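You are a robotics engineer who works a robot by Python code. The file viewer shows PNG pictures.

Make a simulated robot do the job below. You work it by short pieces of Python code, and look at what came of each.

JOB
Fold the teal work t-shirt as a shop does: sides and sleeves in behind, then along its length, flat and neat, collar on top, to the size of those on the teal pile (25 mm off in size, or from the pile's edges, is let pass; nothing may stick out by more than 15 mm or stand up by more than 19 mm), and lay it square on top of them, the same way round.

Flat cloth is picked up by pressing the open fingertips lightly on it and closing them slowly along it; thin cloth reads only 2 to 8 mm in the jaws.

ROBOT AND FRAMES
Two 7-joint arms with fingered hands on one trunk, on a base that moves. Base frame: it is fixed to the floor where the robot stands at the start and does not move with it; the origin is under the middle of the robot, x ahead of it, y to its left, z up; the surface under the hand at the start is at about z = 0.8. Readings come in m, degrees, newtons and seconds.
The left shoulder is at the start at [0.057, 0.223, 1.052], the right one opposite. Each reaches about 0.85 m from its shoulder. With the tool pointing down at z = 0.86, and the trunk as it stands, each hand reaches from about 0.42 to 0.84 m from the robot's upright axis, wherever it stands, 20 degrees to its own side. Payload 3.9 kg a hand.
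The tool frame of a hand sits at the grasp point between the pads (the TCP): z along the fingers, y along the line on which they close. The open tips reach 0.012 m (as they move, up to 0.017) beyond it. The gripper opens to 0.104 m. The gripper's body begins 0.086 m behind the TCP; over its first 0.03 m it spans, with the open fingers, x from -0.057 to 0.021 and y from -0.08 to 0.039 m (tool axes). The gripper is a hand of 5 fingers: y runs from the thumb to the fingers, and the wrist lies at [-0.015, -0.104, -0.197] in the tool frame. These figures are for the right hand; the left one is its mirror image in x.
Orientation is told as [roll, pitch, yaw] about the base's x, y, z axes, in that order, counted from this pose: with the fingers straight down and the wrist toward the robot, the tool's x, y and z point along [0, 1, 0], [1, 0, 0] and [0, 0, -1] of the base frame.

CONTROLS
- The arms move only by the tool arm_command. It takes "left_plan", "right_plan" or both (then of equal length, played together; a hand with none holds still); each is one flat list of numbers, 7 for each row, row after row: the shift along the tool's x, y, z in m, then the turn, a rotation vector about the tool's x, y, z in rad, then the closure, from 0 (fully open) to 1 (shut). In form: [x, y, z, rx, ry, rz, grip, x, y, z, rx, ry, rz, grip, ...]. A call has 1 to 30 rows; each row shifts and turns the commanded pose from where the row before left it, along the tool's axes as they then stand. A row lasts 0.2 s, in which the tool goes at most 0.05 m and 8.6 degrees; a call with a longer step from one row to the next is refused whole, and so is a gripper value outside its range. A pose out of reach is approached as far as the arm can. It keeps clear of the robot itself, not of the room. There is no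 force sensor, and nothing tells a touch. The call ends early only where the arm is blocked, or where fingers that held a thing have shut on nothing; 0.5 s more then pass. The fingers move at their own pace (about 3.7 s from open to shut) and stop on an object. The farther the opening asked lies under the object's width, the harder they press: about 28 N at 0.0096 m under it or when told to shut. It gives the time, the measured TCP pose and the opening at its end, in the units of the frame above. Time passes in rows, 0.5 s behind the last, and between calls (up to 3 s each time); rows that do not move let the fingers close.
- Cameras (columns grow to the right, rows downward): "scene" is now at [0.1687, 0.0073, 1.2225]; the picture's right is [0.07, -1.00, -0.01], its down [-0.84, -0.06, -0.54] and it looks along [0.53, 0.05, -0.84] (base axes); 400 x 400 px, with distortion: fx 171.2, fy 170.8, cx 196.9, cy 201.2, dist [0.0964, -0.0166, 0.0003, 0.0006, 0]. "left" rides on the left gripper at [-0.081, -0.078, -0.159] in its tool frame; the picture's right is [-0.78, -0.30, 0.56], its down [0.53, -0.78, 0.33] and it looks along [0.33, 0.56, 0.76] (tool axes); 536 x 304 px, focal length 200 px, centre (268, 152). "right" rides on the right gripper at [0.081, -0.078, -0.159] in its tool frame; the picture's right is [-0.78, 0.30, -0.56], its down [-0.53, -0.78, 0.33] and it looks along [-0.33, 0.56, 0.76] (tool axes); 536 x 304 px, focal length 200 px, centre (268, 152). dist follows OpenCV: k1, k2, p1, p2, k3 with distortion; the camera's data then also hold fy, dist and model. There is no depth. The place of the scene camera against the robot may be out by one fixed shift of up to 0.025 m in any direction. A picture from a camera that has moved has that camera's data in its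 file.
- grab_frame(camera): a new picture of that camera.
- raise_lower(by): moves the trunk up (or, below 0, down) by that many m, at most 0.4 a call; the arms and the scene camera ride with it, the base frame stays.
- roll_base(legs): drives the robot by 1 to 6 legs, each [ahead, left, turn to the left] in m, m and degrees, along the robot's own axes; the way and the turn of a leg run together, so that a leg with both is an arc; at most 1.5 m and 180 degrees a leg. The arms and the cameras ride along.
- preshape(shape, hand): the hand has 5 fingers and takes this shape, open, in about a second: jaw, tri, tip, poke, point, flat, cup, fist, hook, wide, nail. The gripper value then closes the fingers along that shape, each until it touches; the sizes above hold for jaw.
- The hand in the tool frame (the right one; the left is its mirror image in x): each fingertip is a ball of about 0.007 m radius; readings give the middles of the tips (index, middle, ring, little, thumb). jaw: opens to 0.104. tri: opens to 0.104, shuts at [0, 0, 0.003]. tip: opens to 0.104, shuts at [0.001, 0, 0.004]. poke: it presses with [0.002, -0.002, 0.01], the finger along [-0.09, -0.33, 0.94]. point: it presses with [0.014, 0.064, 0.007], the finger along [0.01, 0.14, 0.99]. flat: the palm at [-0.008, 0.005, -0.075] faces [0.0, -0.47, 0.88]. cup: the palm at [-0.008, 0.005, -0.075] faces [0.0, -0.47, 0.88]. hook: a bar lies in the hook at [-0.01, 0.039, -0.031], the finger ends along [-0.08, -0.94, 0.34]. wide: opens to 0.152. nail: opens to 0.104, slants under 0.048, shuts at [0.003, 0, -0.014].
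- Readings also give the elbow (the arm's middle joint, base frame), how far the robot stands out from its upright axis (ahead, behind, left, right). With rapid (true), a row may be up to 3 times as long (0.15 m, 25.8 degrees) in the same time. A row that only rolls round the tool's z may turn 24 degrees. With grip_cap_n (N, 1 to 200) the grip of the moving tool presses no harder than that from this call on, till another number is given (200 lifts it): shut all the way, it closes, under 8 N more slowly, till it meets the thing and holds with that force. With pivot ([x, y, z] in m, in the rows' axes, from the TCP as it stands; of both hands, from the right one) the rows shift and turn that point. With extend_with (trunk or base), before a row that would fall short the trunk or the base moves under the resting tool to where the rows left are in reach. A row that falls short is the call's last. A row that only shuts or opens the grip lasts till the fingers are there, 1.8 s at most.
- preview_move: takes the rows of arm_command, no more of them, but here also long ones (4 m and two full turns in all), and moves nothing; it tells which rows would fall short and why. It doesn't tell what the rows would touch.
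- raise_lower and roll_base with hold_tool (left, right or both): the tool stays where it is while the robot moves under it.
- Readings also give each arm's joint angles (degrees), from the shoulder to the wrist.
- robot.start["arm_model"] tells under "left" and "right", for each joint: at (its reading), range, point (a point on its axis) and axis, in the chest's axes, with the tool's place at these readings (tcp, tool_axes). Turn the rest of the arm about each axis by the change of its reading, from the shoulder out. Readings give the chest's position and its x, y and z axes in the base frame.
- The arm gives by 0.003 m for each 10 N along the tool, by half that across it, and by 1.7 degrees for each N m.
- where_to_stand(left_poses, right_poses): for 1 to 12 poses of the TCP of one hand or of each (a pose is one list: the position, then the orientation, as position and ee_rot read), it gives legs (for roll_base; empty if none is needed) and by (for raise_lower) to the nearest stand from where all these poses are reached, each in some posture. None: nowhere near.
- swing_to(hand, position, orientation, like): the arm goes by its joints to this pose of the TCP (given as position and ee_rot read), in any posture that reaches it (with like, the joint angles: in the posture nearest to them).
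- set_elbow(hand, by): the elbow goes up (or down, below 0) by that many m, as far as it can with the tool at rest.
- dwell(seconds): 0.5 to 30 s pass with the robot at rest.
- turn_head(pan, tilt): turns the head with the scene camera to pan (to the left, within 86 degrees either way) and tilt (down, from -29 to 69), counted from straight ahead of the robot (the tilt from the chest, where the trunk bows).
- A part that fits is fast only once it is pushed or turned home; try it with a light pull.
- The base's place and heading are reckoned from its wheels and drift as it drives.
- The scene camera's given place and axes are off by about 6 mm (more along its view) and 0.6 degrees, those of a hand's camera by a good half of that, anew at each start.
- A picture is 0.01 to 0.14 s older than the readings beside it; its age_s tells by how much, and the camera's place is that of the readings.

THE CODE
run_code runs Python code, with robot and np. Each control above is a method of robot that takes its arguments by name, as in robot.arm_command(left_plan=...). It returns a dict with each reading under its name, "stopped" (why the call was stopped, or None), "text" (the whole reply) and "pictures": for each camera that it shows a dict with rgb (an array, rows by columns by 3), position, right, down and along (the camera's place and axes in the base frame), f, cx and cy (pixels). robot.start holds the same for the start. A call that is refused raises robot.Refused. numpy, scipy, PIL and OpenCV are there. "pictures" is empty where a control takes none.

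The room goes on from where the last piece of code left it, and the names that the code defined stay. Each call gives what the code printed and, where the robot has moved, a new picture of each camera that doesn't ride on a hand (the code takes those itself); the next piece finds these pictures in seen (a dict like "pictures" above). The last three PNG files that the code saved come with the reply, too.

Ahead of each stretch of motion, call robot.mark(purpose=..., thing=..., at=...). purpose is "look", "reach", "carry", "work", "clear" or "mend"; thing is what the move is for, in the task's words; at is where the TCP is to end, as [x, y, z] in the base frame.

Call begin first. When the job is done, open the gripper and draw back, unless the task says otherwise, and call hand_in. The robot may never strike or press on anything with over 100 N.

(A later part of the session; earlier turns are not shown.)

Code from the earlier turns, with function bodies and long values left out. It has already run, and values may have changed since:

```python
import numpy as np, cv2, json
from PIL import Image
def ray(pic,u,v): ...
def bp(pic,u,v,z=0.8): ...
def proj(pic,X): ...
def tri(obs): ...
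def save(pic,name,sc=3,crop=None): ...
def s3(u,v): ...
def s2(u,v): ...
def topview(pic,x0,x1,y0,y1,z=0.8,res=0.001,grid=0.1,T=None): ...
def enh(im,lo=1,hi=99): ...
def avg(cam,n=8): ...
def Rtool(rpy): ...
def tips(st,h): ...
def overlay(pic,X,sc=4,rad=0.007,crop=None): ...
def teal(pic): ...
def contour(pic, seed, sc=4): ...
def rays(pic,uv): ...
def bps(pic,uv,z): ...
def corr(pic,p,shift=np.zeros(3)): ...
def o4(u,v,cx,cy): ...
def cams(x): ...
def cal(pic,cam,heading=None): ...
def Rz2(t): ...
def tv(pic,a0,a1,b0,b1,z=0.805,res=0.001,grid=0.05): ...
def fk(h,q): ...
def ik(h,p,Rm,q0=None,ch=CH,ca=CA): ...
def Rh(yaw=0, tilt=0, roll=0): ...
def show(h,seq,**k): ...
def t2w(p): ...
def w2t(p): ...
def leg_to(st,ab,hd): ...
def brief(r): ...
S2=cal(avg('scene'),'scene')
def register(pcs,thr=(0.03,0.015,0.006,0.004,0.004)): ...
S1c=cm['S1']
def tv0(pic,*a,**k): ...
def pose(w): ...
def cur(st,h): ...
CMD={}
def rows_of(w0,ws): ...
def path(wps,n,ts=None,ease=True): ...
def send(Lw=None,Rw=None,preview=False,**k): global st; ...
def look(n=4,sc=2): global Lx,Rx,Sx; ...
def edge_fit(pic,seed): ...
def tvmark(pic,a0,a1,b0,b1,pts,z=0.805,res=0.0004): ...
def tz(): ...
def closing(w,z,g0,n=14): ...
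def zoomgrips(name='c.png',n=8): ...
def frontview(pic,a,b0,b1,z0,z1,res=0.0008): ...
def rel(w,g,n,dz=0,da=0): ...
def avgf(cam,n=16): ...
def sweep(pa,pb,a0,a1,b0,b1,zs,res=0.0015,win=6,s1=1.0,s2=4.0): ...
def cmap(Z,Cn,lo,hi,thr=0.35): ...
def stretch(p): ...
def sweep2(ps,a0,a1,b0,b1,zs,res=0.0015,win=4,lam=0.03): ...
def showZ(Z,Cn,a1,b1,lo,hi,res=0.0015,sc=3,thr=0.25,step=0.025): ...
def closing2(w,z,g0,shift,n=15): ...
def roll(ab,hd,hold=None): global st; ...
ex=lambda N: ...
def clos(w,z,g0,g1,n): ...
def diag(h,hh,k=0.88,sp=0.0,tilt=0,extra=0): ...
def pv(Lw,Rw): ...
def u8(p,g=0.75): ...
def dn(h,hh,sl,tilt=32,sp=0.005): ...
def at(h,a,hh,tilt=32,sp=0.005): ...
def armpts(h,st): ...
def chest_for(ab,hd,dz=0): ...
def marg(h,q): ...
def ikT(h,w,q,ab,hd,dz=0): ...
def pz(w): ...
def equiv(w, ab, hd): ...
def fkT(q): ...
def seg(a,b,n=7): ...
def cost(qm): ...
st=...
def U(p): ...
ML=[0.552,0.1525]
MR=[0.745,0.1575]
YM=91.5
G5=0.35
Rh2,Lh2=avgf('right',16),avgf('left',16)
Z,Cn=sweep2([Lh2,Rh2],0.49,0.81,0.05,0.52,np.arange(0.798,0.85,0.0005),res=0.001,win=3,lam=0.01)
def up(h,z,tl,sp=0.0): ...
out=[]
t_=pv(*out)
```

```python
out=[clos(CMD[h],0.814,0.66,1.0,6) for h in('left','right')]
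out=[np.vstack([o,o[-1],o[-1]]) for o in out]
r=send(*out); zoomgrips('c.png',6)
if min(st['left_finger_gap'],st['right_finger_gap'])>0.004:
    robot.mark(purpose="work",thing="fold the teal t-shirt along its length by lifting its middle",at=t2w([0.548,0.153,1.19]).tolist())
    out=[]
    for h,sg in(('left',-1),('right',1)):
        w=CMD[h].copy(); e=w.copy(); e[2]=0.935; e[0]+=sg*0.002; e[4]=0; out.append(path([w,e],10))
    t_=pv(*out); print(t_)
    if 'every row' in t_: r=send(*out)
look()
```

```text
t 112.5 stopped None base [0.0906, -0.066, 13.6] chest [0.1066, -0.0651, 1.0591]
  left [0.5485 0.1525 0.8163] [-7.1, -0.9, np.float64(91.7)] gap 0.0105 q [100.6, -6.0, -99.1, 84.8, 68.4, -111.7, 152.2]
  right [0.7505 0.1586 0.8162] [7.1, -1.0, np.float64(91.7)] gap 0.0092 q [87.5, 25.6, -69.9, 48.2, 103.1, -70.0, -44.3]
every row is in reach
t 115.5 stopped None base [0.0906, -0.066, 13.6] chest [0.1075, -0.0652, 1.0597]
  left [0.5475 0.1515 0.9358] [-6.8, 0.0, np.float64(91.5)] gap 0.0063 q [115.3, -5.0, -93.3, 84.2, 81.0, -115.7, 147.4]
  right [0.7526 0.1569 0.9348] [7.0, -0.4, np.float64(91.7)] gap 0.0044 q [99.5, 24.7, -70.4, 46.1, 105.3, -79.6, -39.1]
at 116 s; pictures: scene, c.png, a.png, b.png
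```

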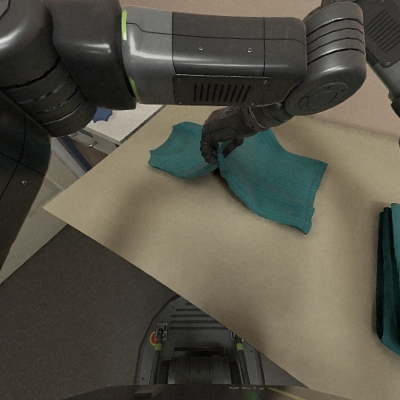

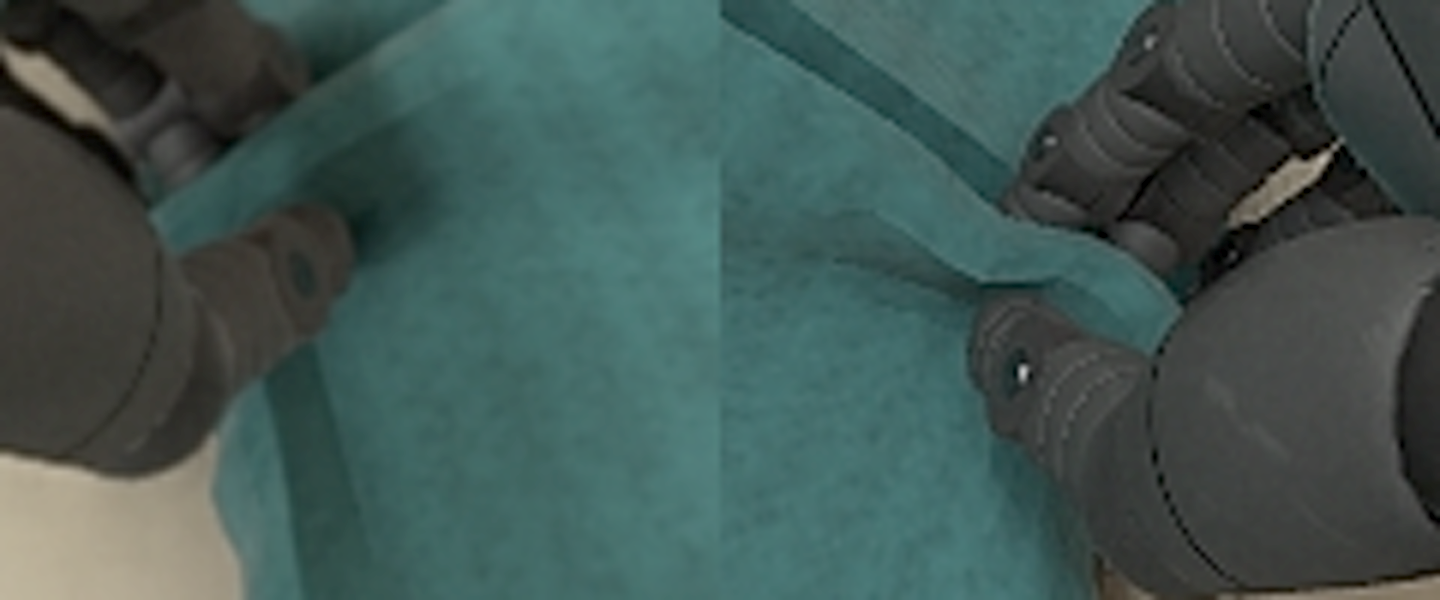

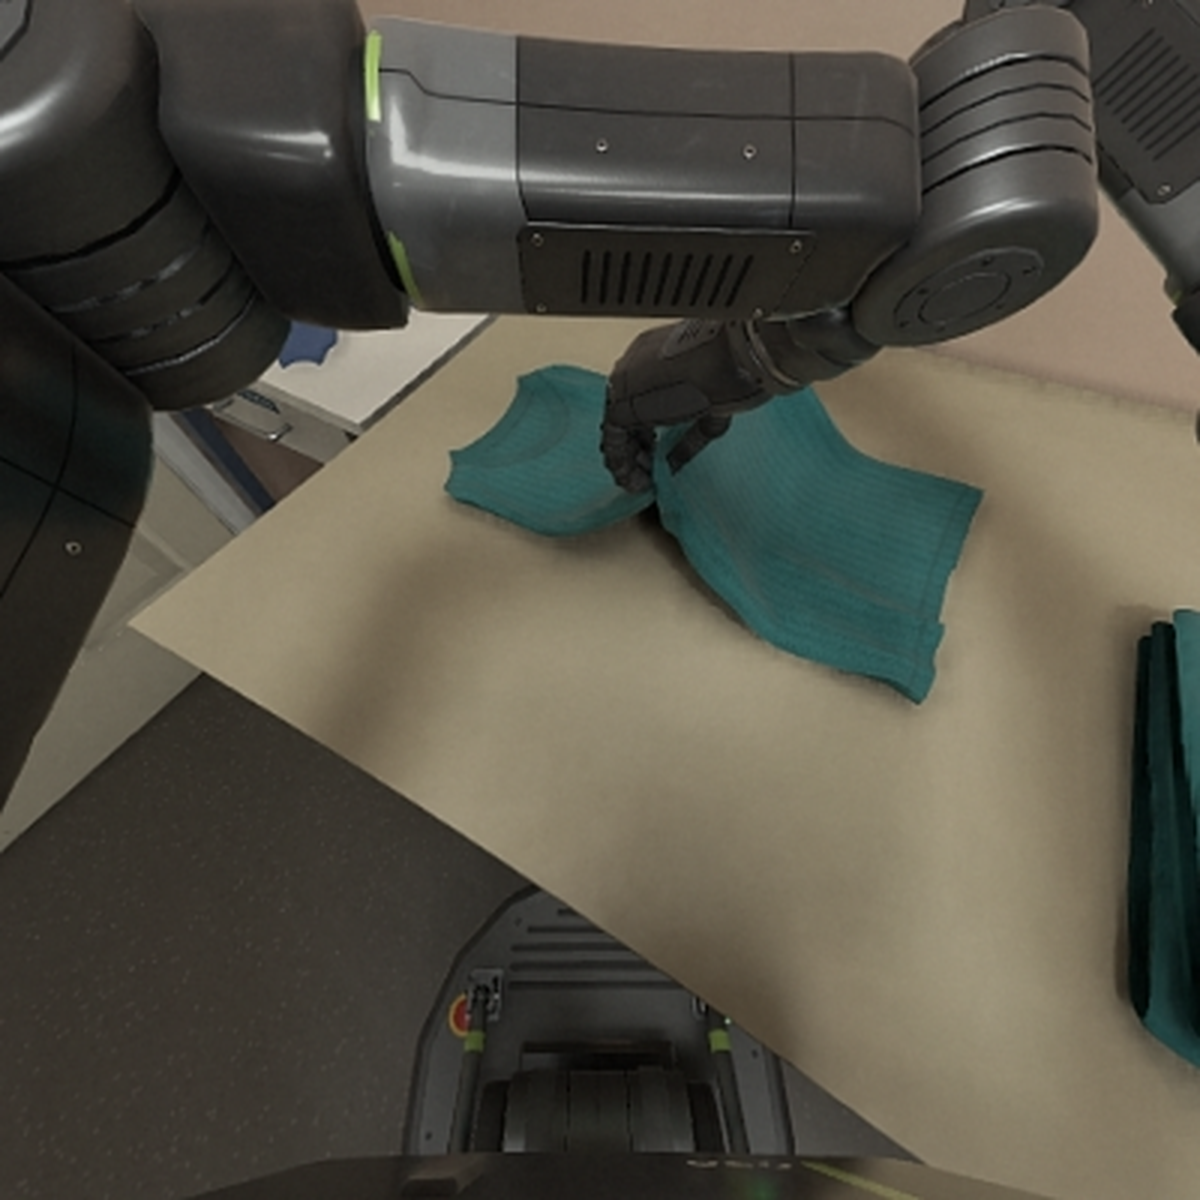

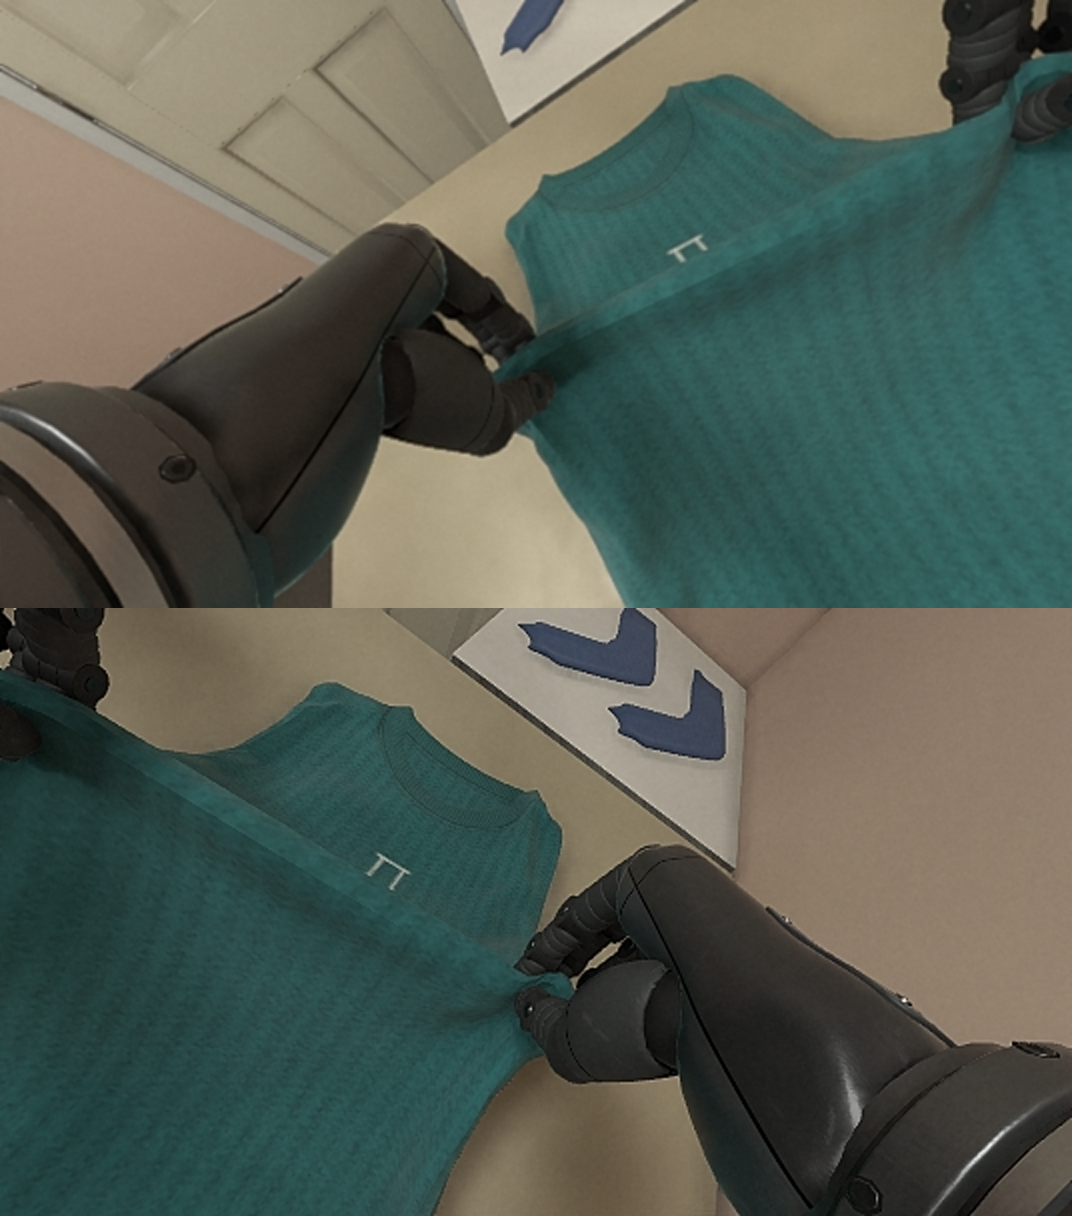

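```python
st=robot.raise_lower(by=0.2); brief(st); print(st['chest axes'],st['trunk travel left (down, up)'])
for h in('left','right'): CMD[h]=cur(st,h)
look()
```

```text
t 118.2 stopped None base [0.0906, -0.066, 13.6] chest [0.0779, -0.0722, 1.1518]
  left [0.5482 0.1512 1.0242] [-6.8, -0.1, np.float64(91.4)] gap 0.0063 q [109.4, -6.0, -96.6, 78.0, 79.7, -111.6, 142.1]
  right [0.754  0.1571 1.0225] [7.2, -0.2, np.float64(91.7)] gap 0.0042 q [96.1, 13.4, -70.7, 21.8, 106.0, -82.5, -51.6]
[[0.9719, 0.2277, -0.0603], [-0.228, 0.9737, 0.0013], [0.059, 0.0125, 0.9982]] [-0.268, 0.124]
at 119 s; pictures: scene, a.png, b.png
```

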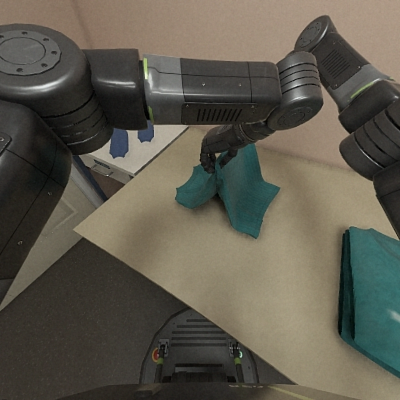

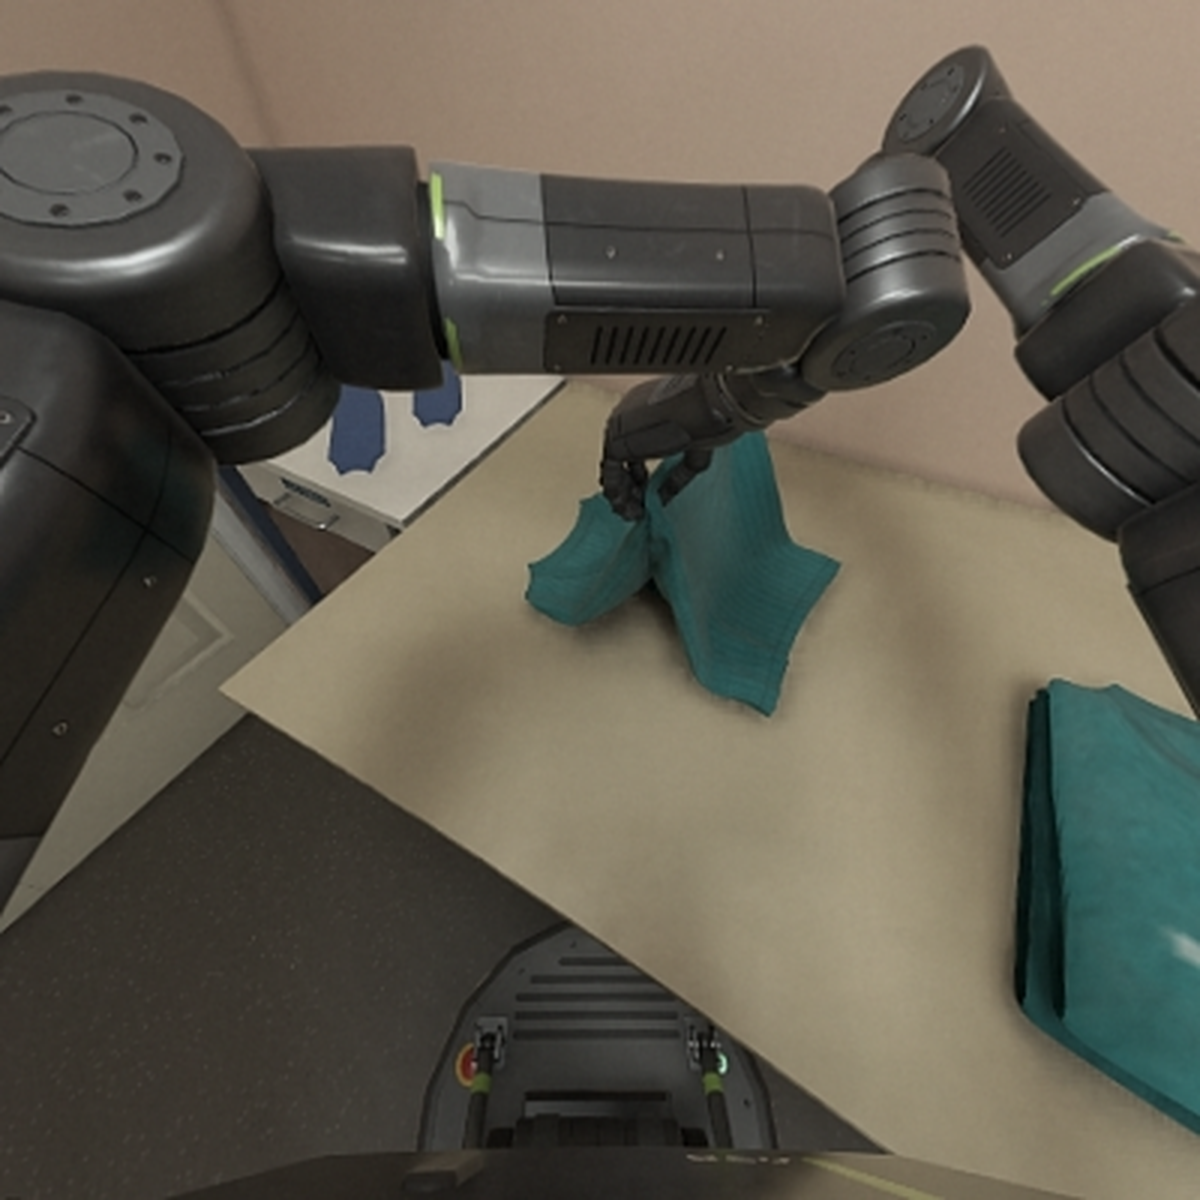

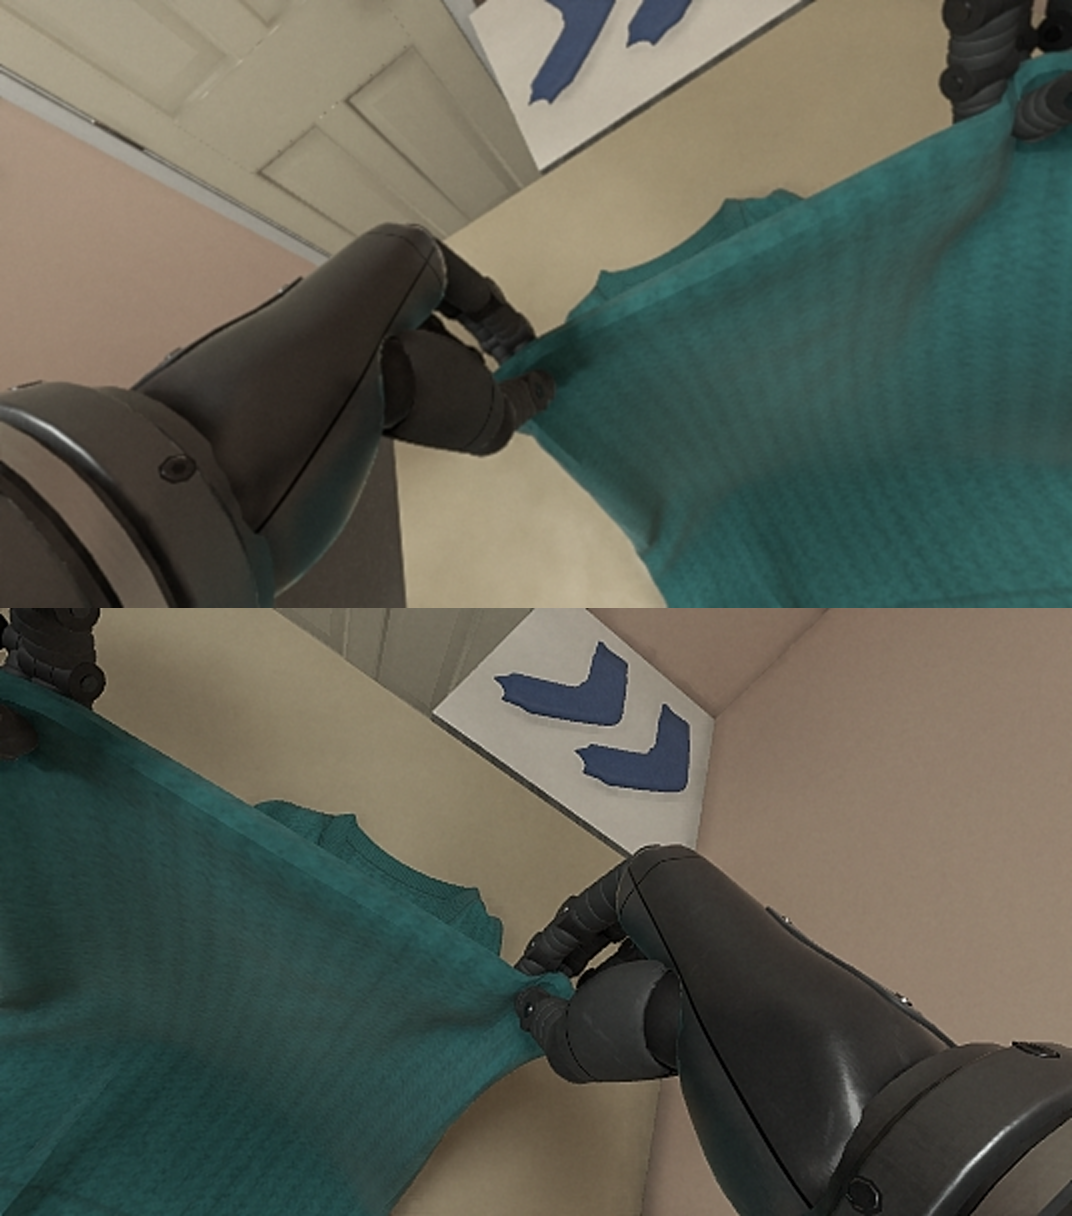

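```python
for z in(0.75,0.8,0.9,1.0): print('desk corner',z,w2t(bp(S2,355,63,z)).round(2),w2t(bp(S2,399,75,z)).round(2),'pens',w2t(bp(S1c,385,92,z)).round(2))
print('desk foot',w2t(bp(S2,390,168,0)).round(2),w2t(bp(S2,375,145,0)).round(2))
SEP=0.1025
def pair(a,b,z,yaw,tilt=0,s=None,roll=7,g=1):
    s=SEP if s is None else s; d=s*np.array([-np.sin(np.radians(yaw)),np.cos(np.radians(yaw))])
    return [a+d[0],b+d[1],z,yaw,tilt,-roll,g],[a-d[0],b-d[1],z,yaw,tilt,roll,g]
def pairpath(cs,n,ts=None,ease=True):
    P_=path(cs,n,ts,ease); o=[pair(*c) for c in P_]; return np.array([x[0] for x in o]),np.array([x[1] for x in o])
c0=[(CMD['left'][0]+CMD['right'][0])/2,(CMD['left'][1]+CMD['right'][1])/2,1.023,91.5,0]; print(c0)
for cs in ([c0,[0.64,0.14,1.10,88,0],[0.63,0.12,1.17,76,5],[0.65,0.10,1.20,55,15],[0.69,0.10,1.20,30,25]],
           [c0,[0.64,0.13,1.10,84,0],[0.64,0.11,1.17,68,8],[0.66,0.10,1.20,50,18],[0.69,0.10,1.20,30,25]]):
    o=pairpath(cs,22,ts=[0,.22,.45,.7,1]); print(pv(*o)[:600])
```

```text
desk corner 0.75 [ 0.55 -2.22  0.75] [ 0.23 -2.29  0.75] pens [ 0.7  -1.84  0.75]
desk corner 0.8 [ 0.51 -1.98  0.8 ] [ 0.23 -2.04  0.8 ] pens [ 0.64 -1.65  0.8 ]
desk corner 0.9 [ 0.44 -1.49  0.9 ] [ 0.22 -1.54  0.9 ] pens [ 0.53 -1.27  0.9 ]
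desk corner 1.0 [ 0.37 -1.01  1.  ] [ 0.22 -1.04  1.  ] pens [ 0.41 -0.88  1.  ]
desk foot [-0.37 -2.59  0.  ] [-0.13 -2.93  0.  ]
[np.float64(0.6510631420059245), np.float64(0.15414294212509427), 1.023, 91.5, 0]
every row is in reach
every row is in reach
at 119 s; pictures: scene
```

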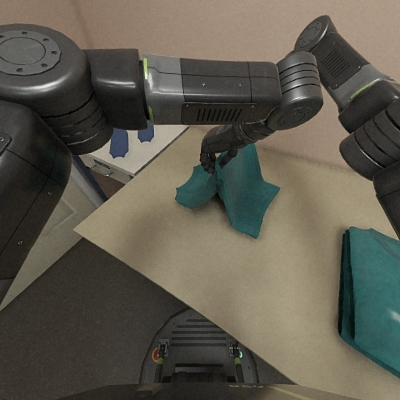

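```python
robot.mark(purpose="work",thing="fold the teal t-shirt along its length by lifting its middle",at=t2w([0.53,0.145,1.18]).tolist())
c1=[0.63,0.12,1.18,76,5]
o=pairpath([c0,[0.64,0.14,1.10,88,0],c1],12,ts=[0,.5,1])
r=send(*o); look(); save(avg('scene',10),'c.png',7,(140,80,320,260))
```

```text
t 121.7 stopped None base [0.0906, -0.066, 13.6] chest [0.0767, -0.0728, 1.1523]
  left [0.5289 0.1446 1.1812] [-7.2, -5.2, np.float64(76.0)] gap 0.0063 q [130.2, -3.0, -93.9, 79.2, 88.0, -110.5, 121.9]
  right [0.7278 0.0954 1.182 ] [6.9, -4.9, np.float64(75.8)] gap 0.0042 q [106.7, 33.3, -69.7, 55.4, 104.4, -81.8, -17.7]
at 124 s; pictures: scene, a.png, b.png, c.png
```

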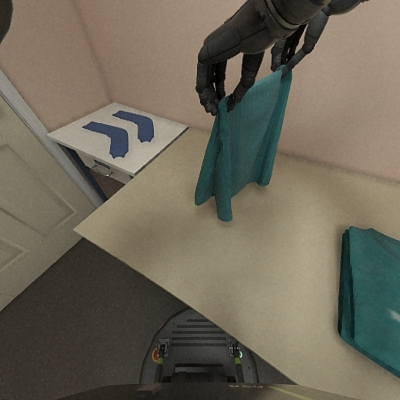

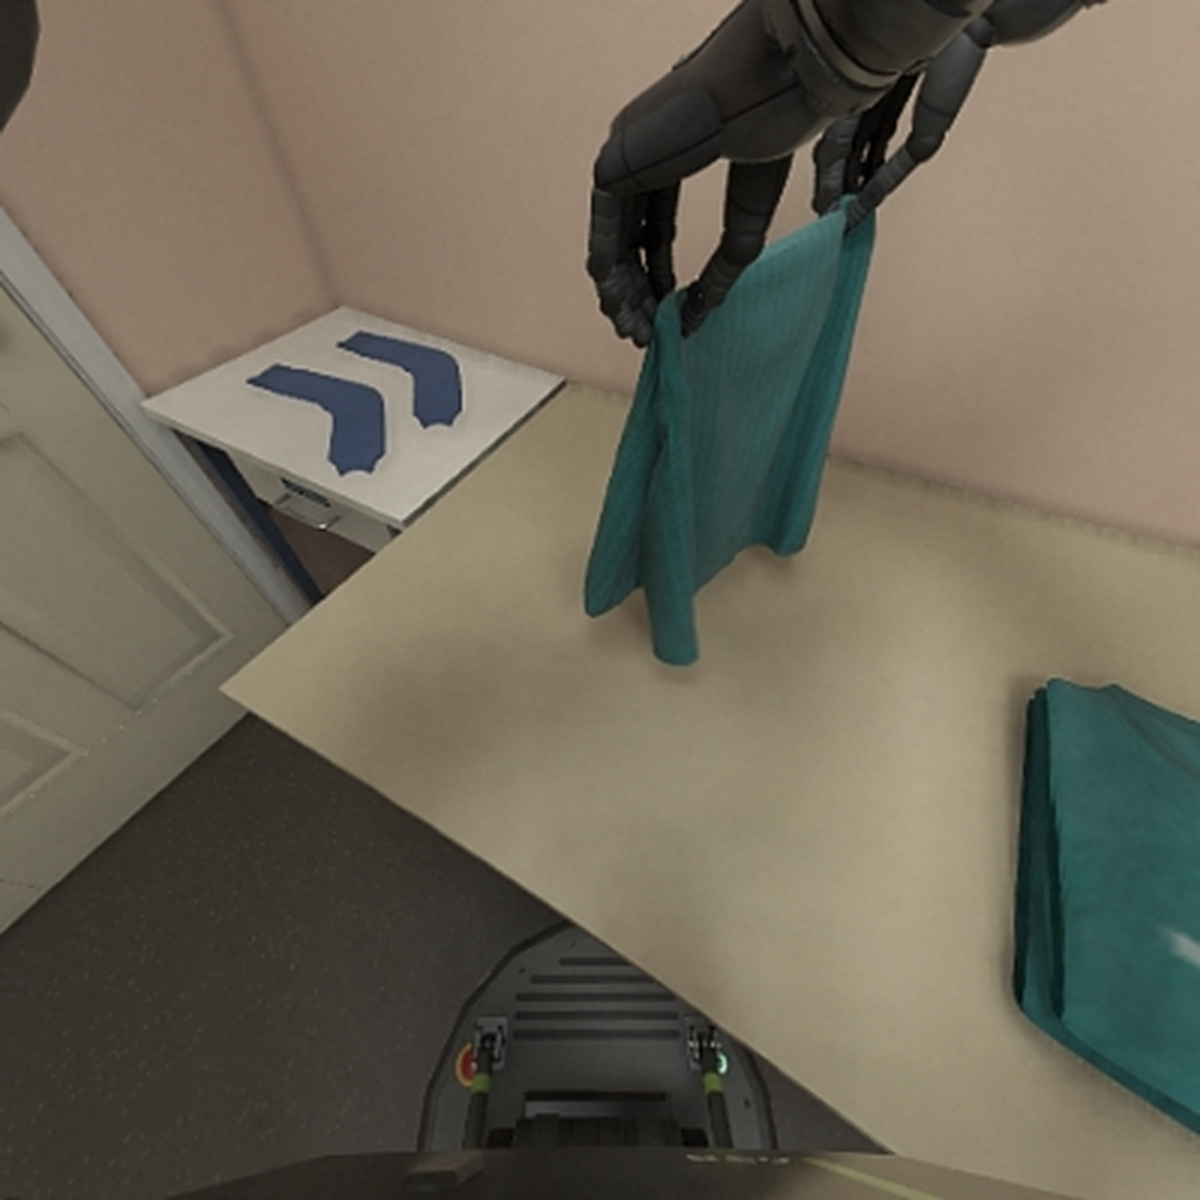

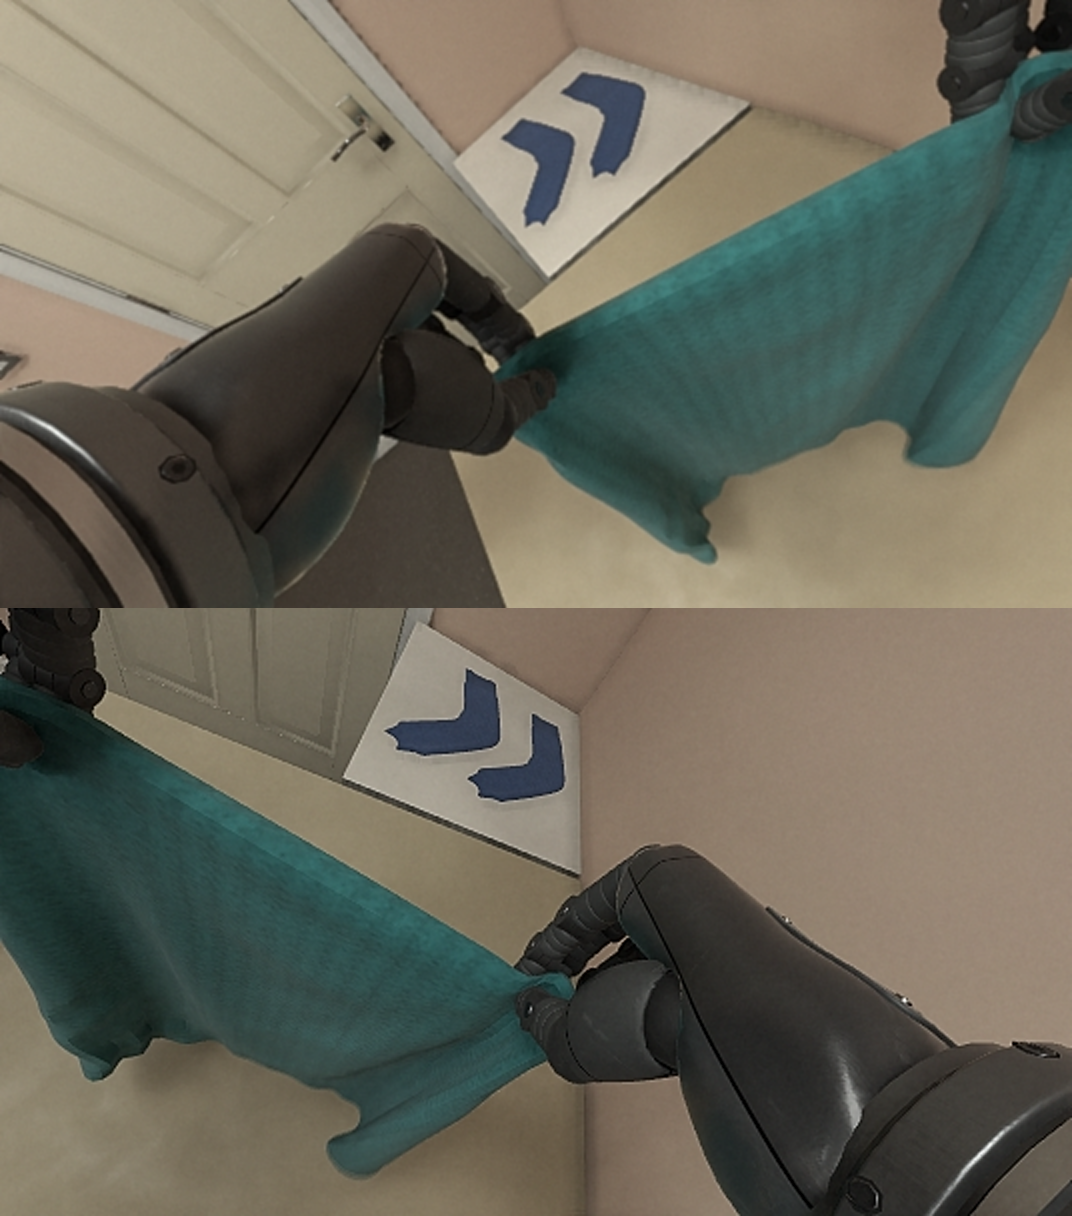

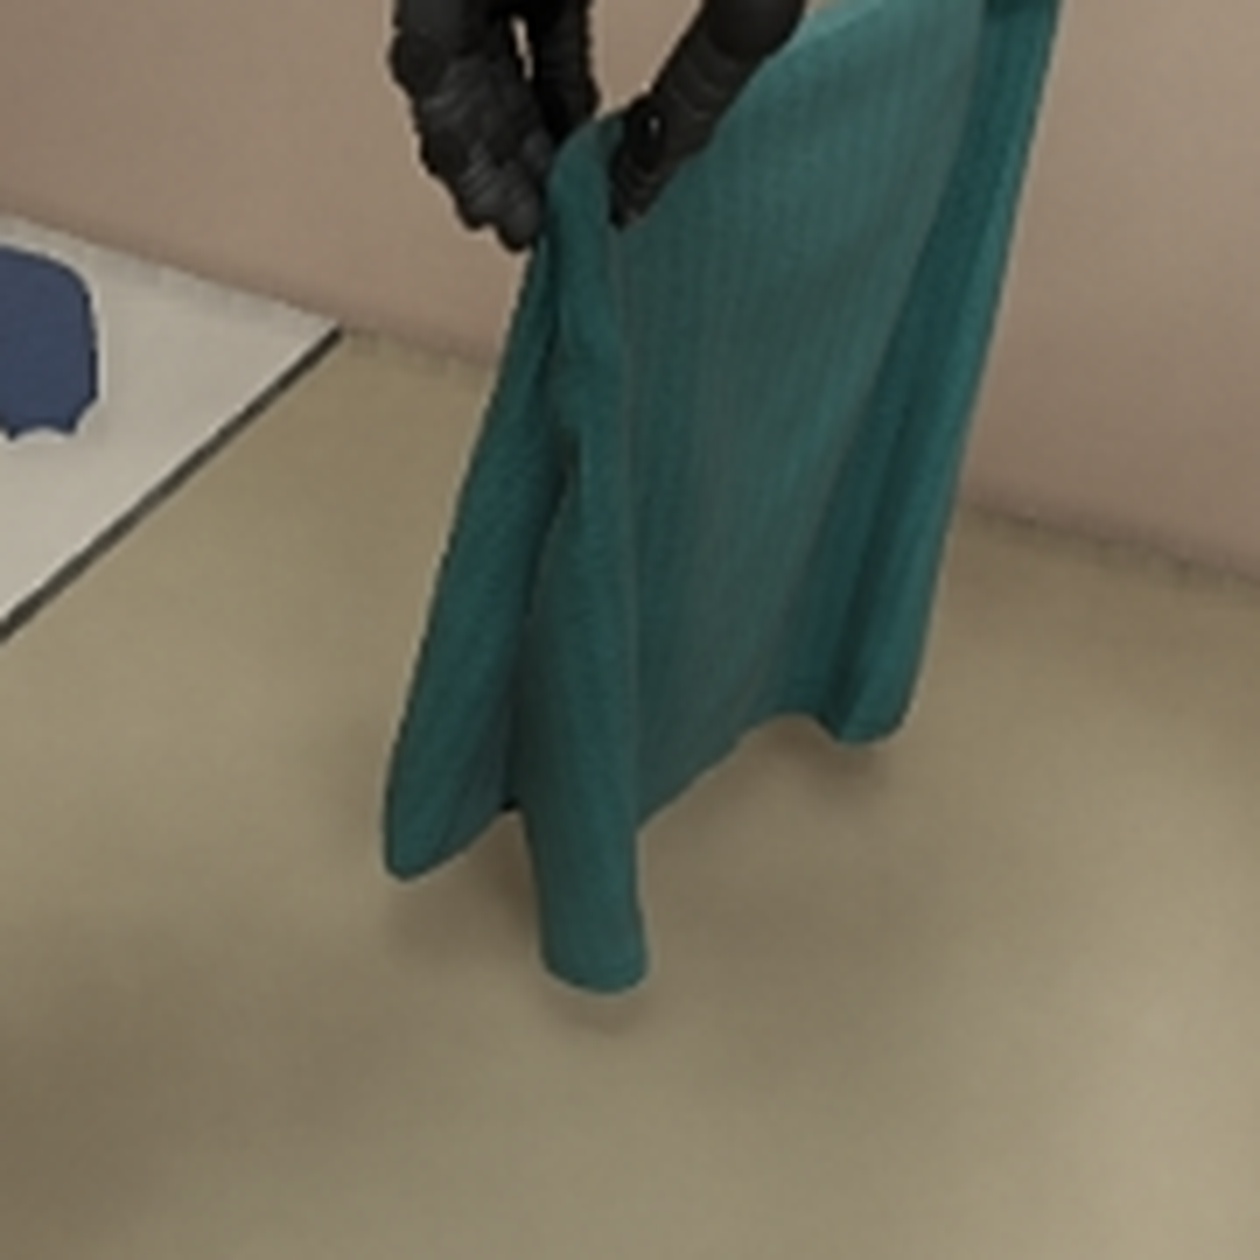

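```python
Sg,Rg,Lg=avgf('scene',12),avgf('right',12),avgf('left',12)
rows=[np.hstack([tv(U(p),0.42,0.84,-0.04,0.28,res=0.0007,z=z) for p in(Lg,Rg,Sg)]) for z in(0.845,0.865)]
Image.fromarray(np.vstack(rows)).save('a.png')
```

```text
at 124 s; pictures: a.png
```

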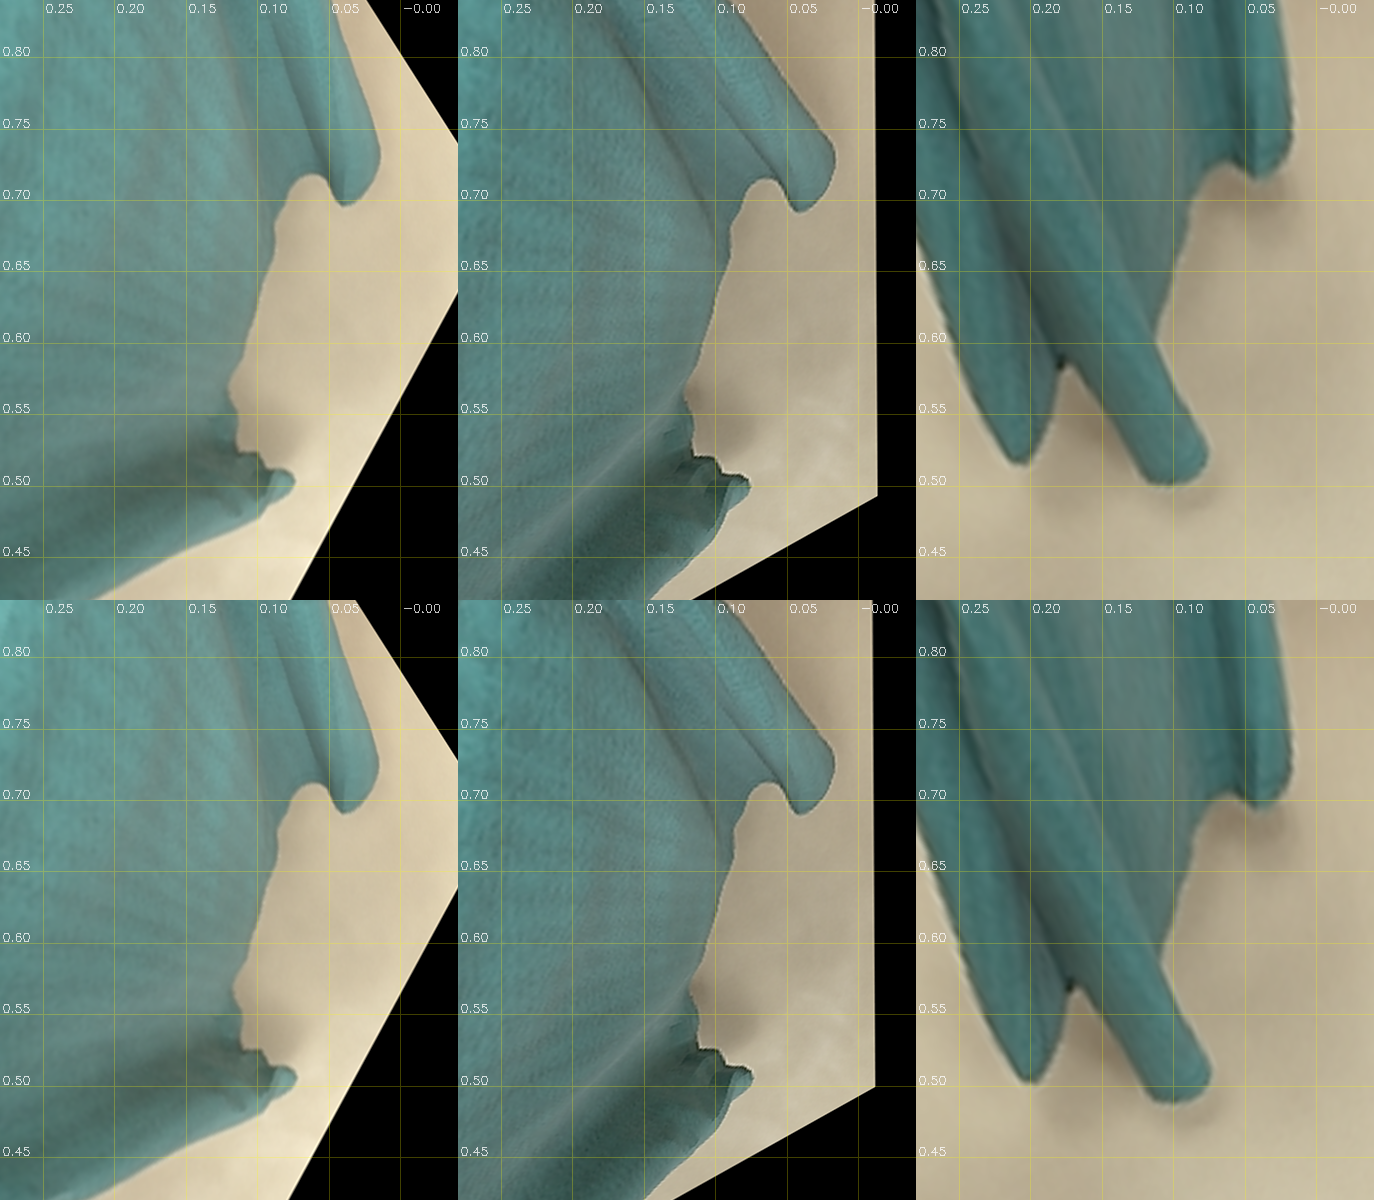

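```python
robot.mark(purpose="carry",thing="folded teal t-shirt to the teal pile",at=t2w([0.385,-0.287,0.865]).tolist())
c2=[0.70,0.17,1.21,30,25]
o=pairpath([c1,[0.66,0.135,1.205,54,15],c2],12,ts=[0,.5,1]); t_=pv(*o); print(t_)
if 'every row' in t_:
    r=send(*o)
    roll([0.06,-0.38],0)
    look()
```

```text
every row is in reach
t 126.6 stopped None base [0.0906, -0.066, 13.6] chest [0.0768, -0.0721, 1.1522]
  left [0.6463 0.2583 1.2121] [-6.8, -25.1, np.float64(30.3)] gap 0.0063 q [125.0, 15.8, -99.7, 82.8, 62.7, -65.3, 78.7]
  right [0.7492 0.082  1.2123] [7.1, -25.1, np.float64(30.0)] gap 0.004 q [109.4, 47.4, -77.3, 93.1, 61.6, -65.8, 50.5]
t 129.4 stopped None base [-0.0542, -0.3859, -16.5] chest [-0.0636, -0.3864, 1.1522]
  left [ 0.6793 -0.3965  1.2117] [-6.9, -25.1, np.float64(0.6)] gap 0.0061 q [124.9, 15.9, -99.6, 82.9, 62.6, -65.1, 78.6]
  right [ 0.6813 -0.6008  1.2124] [7.1, -25.1, np.float64(0.5)] gap 0.0042 q [109.4, 47.4, -77.2, 93.0, 61.7, -65.8, 50.3]
at 130 s; pictures: scene, a.png, b.png
```

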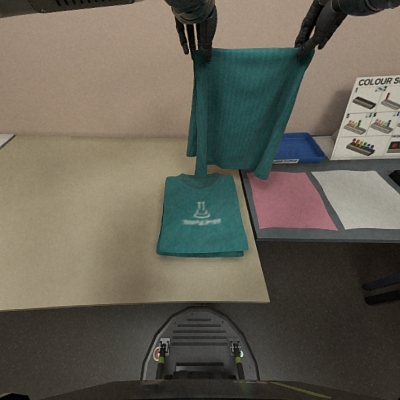

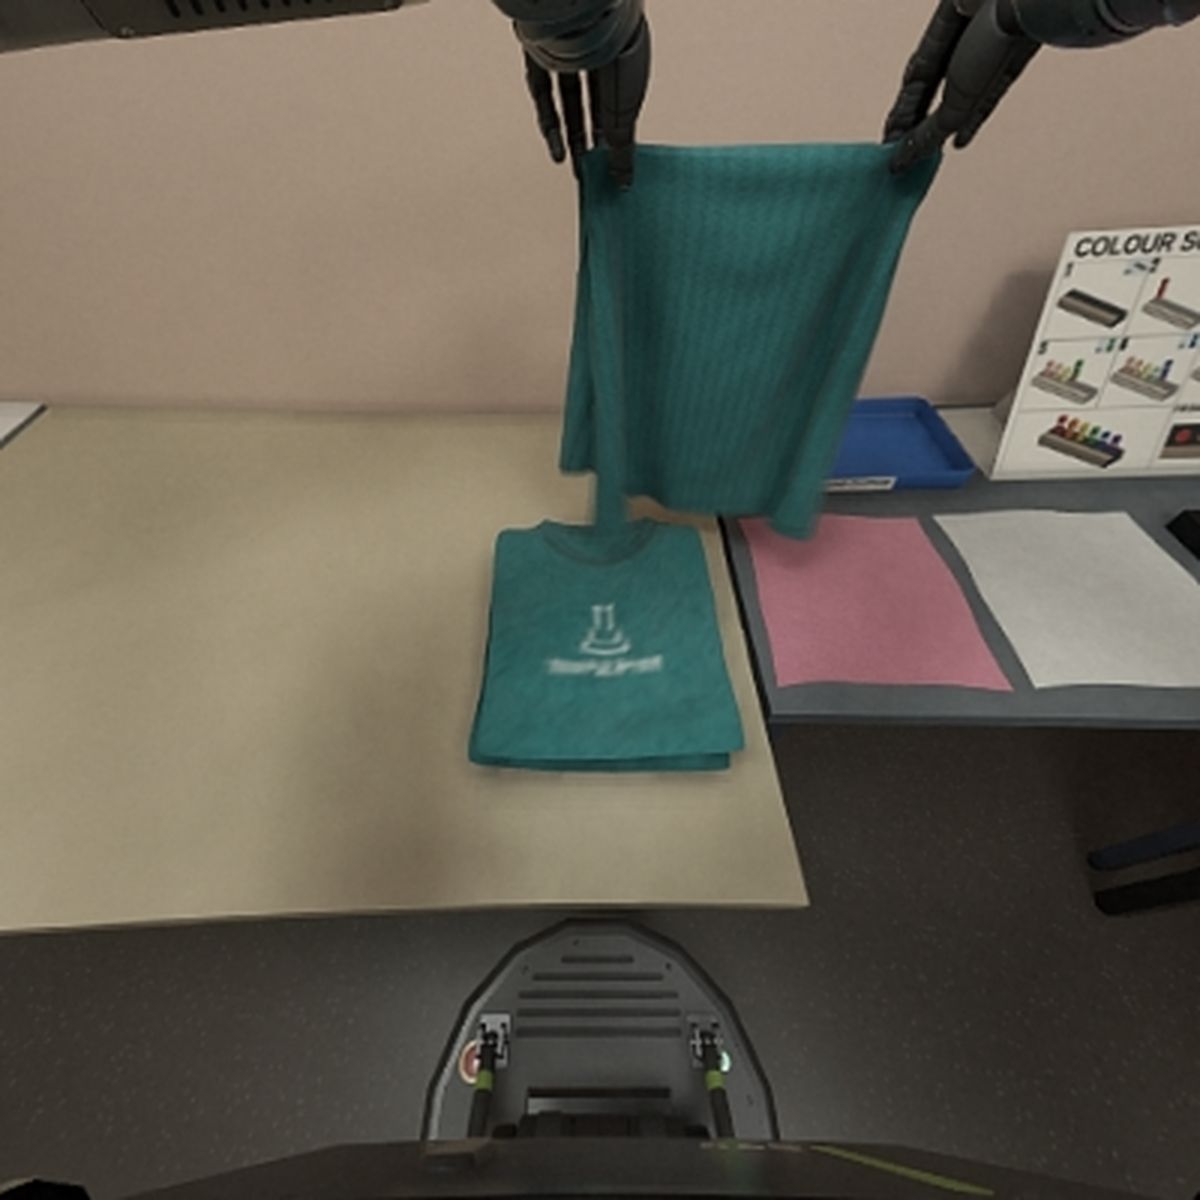

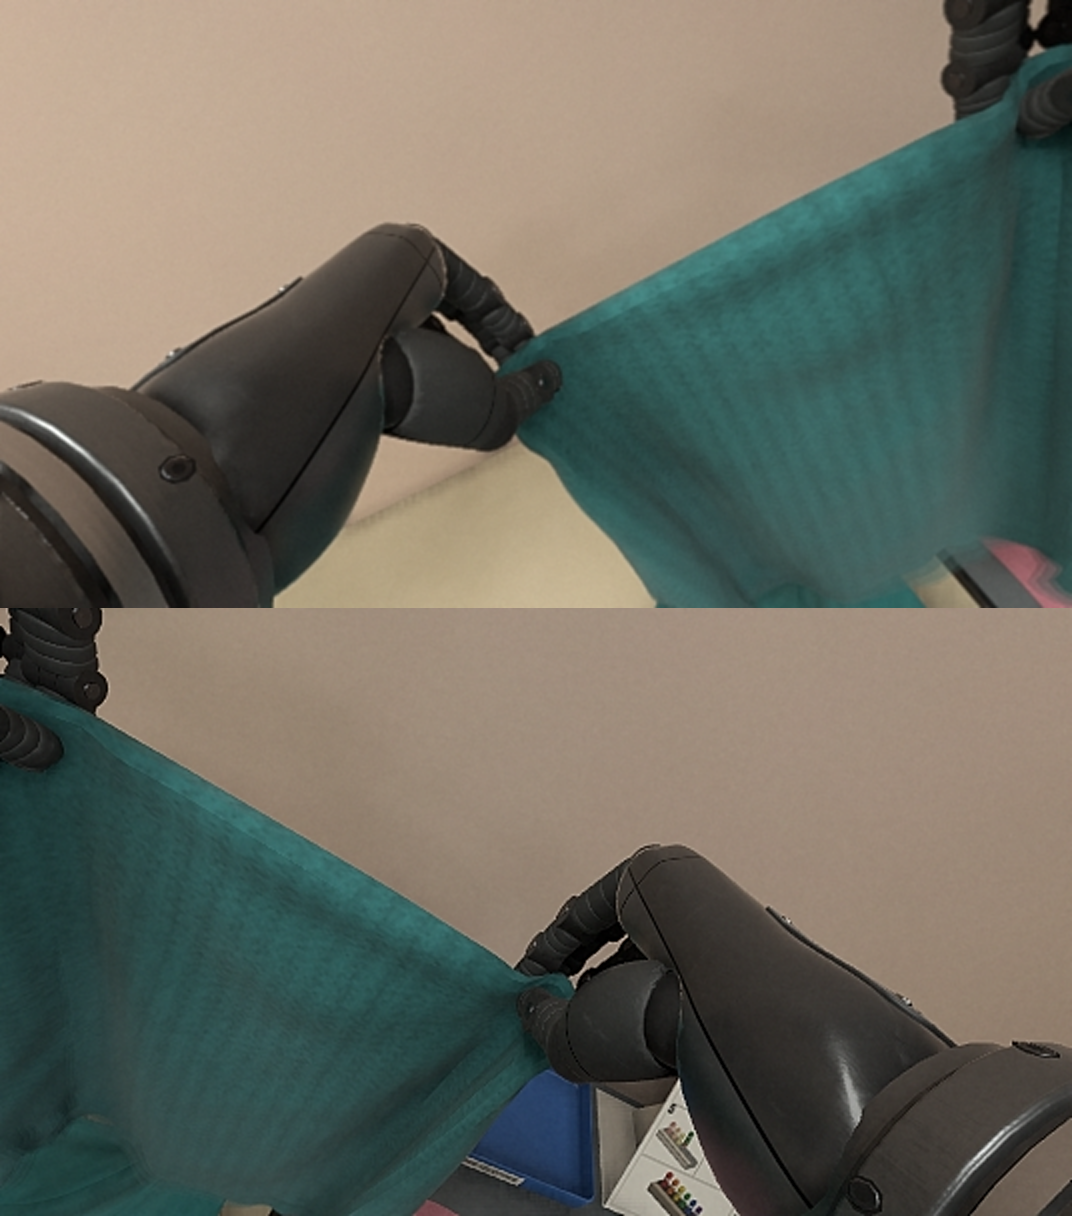

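```python
import inspect
look()
```

```text
at 132 s; pictures: a.png, b.png
```

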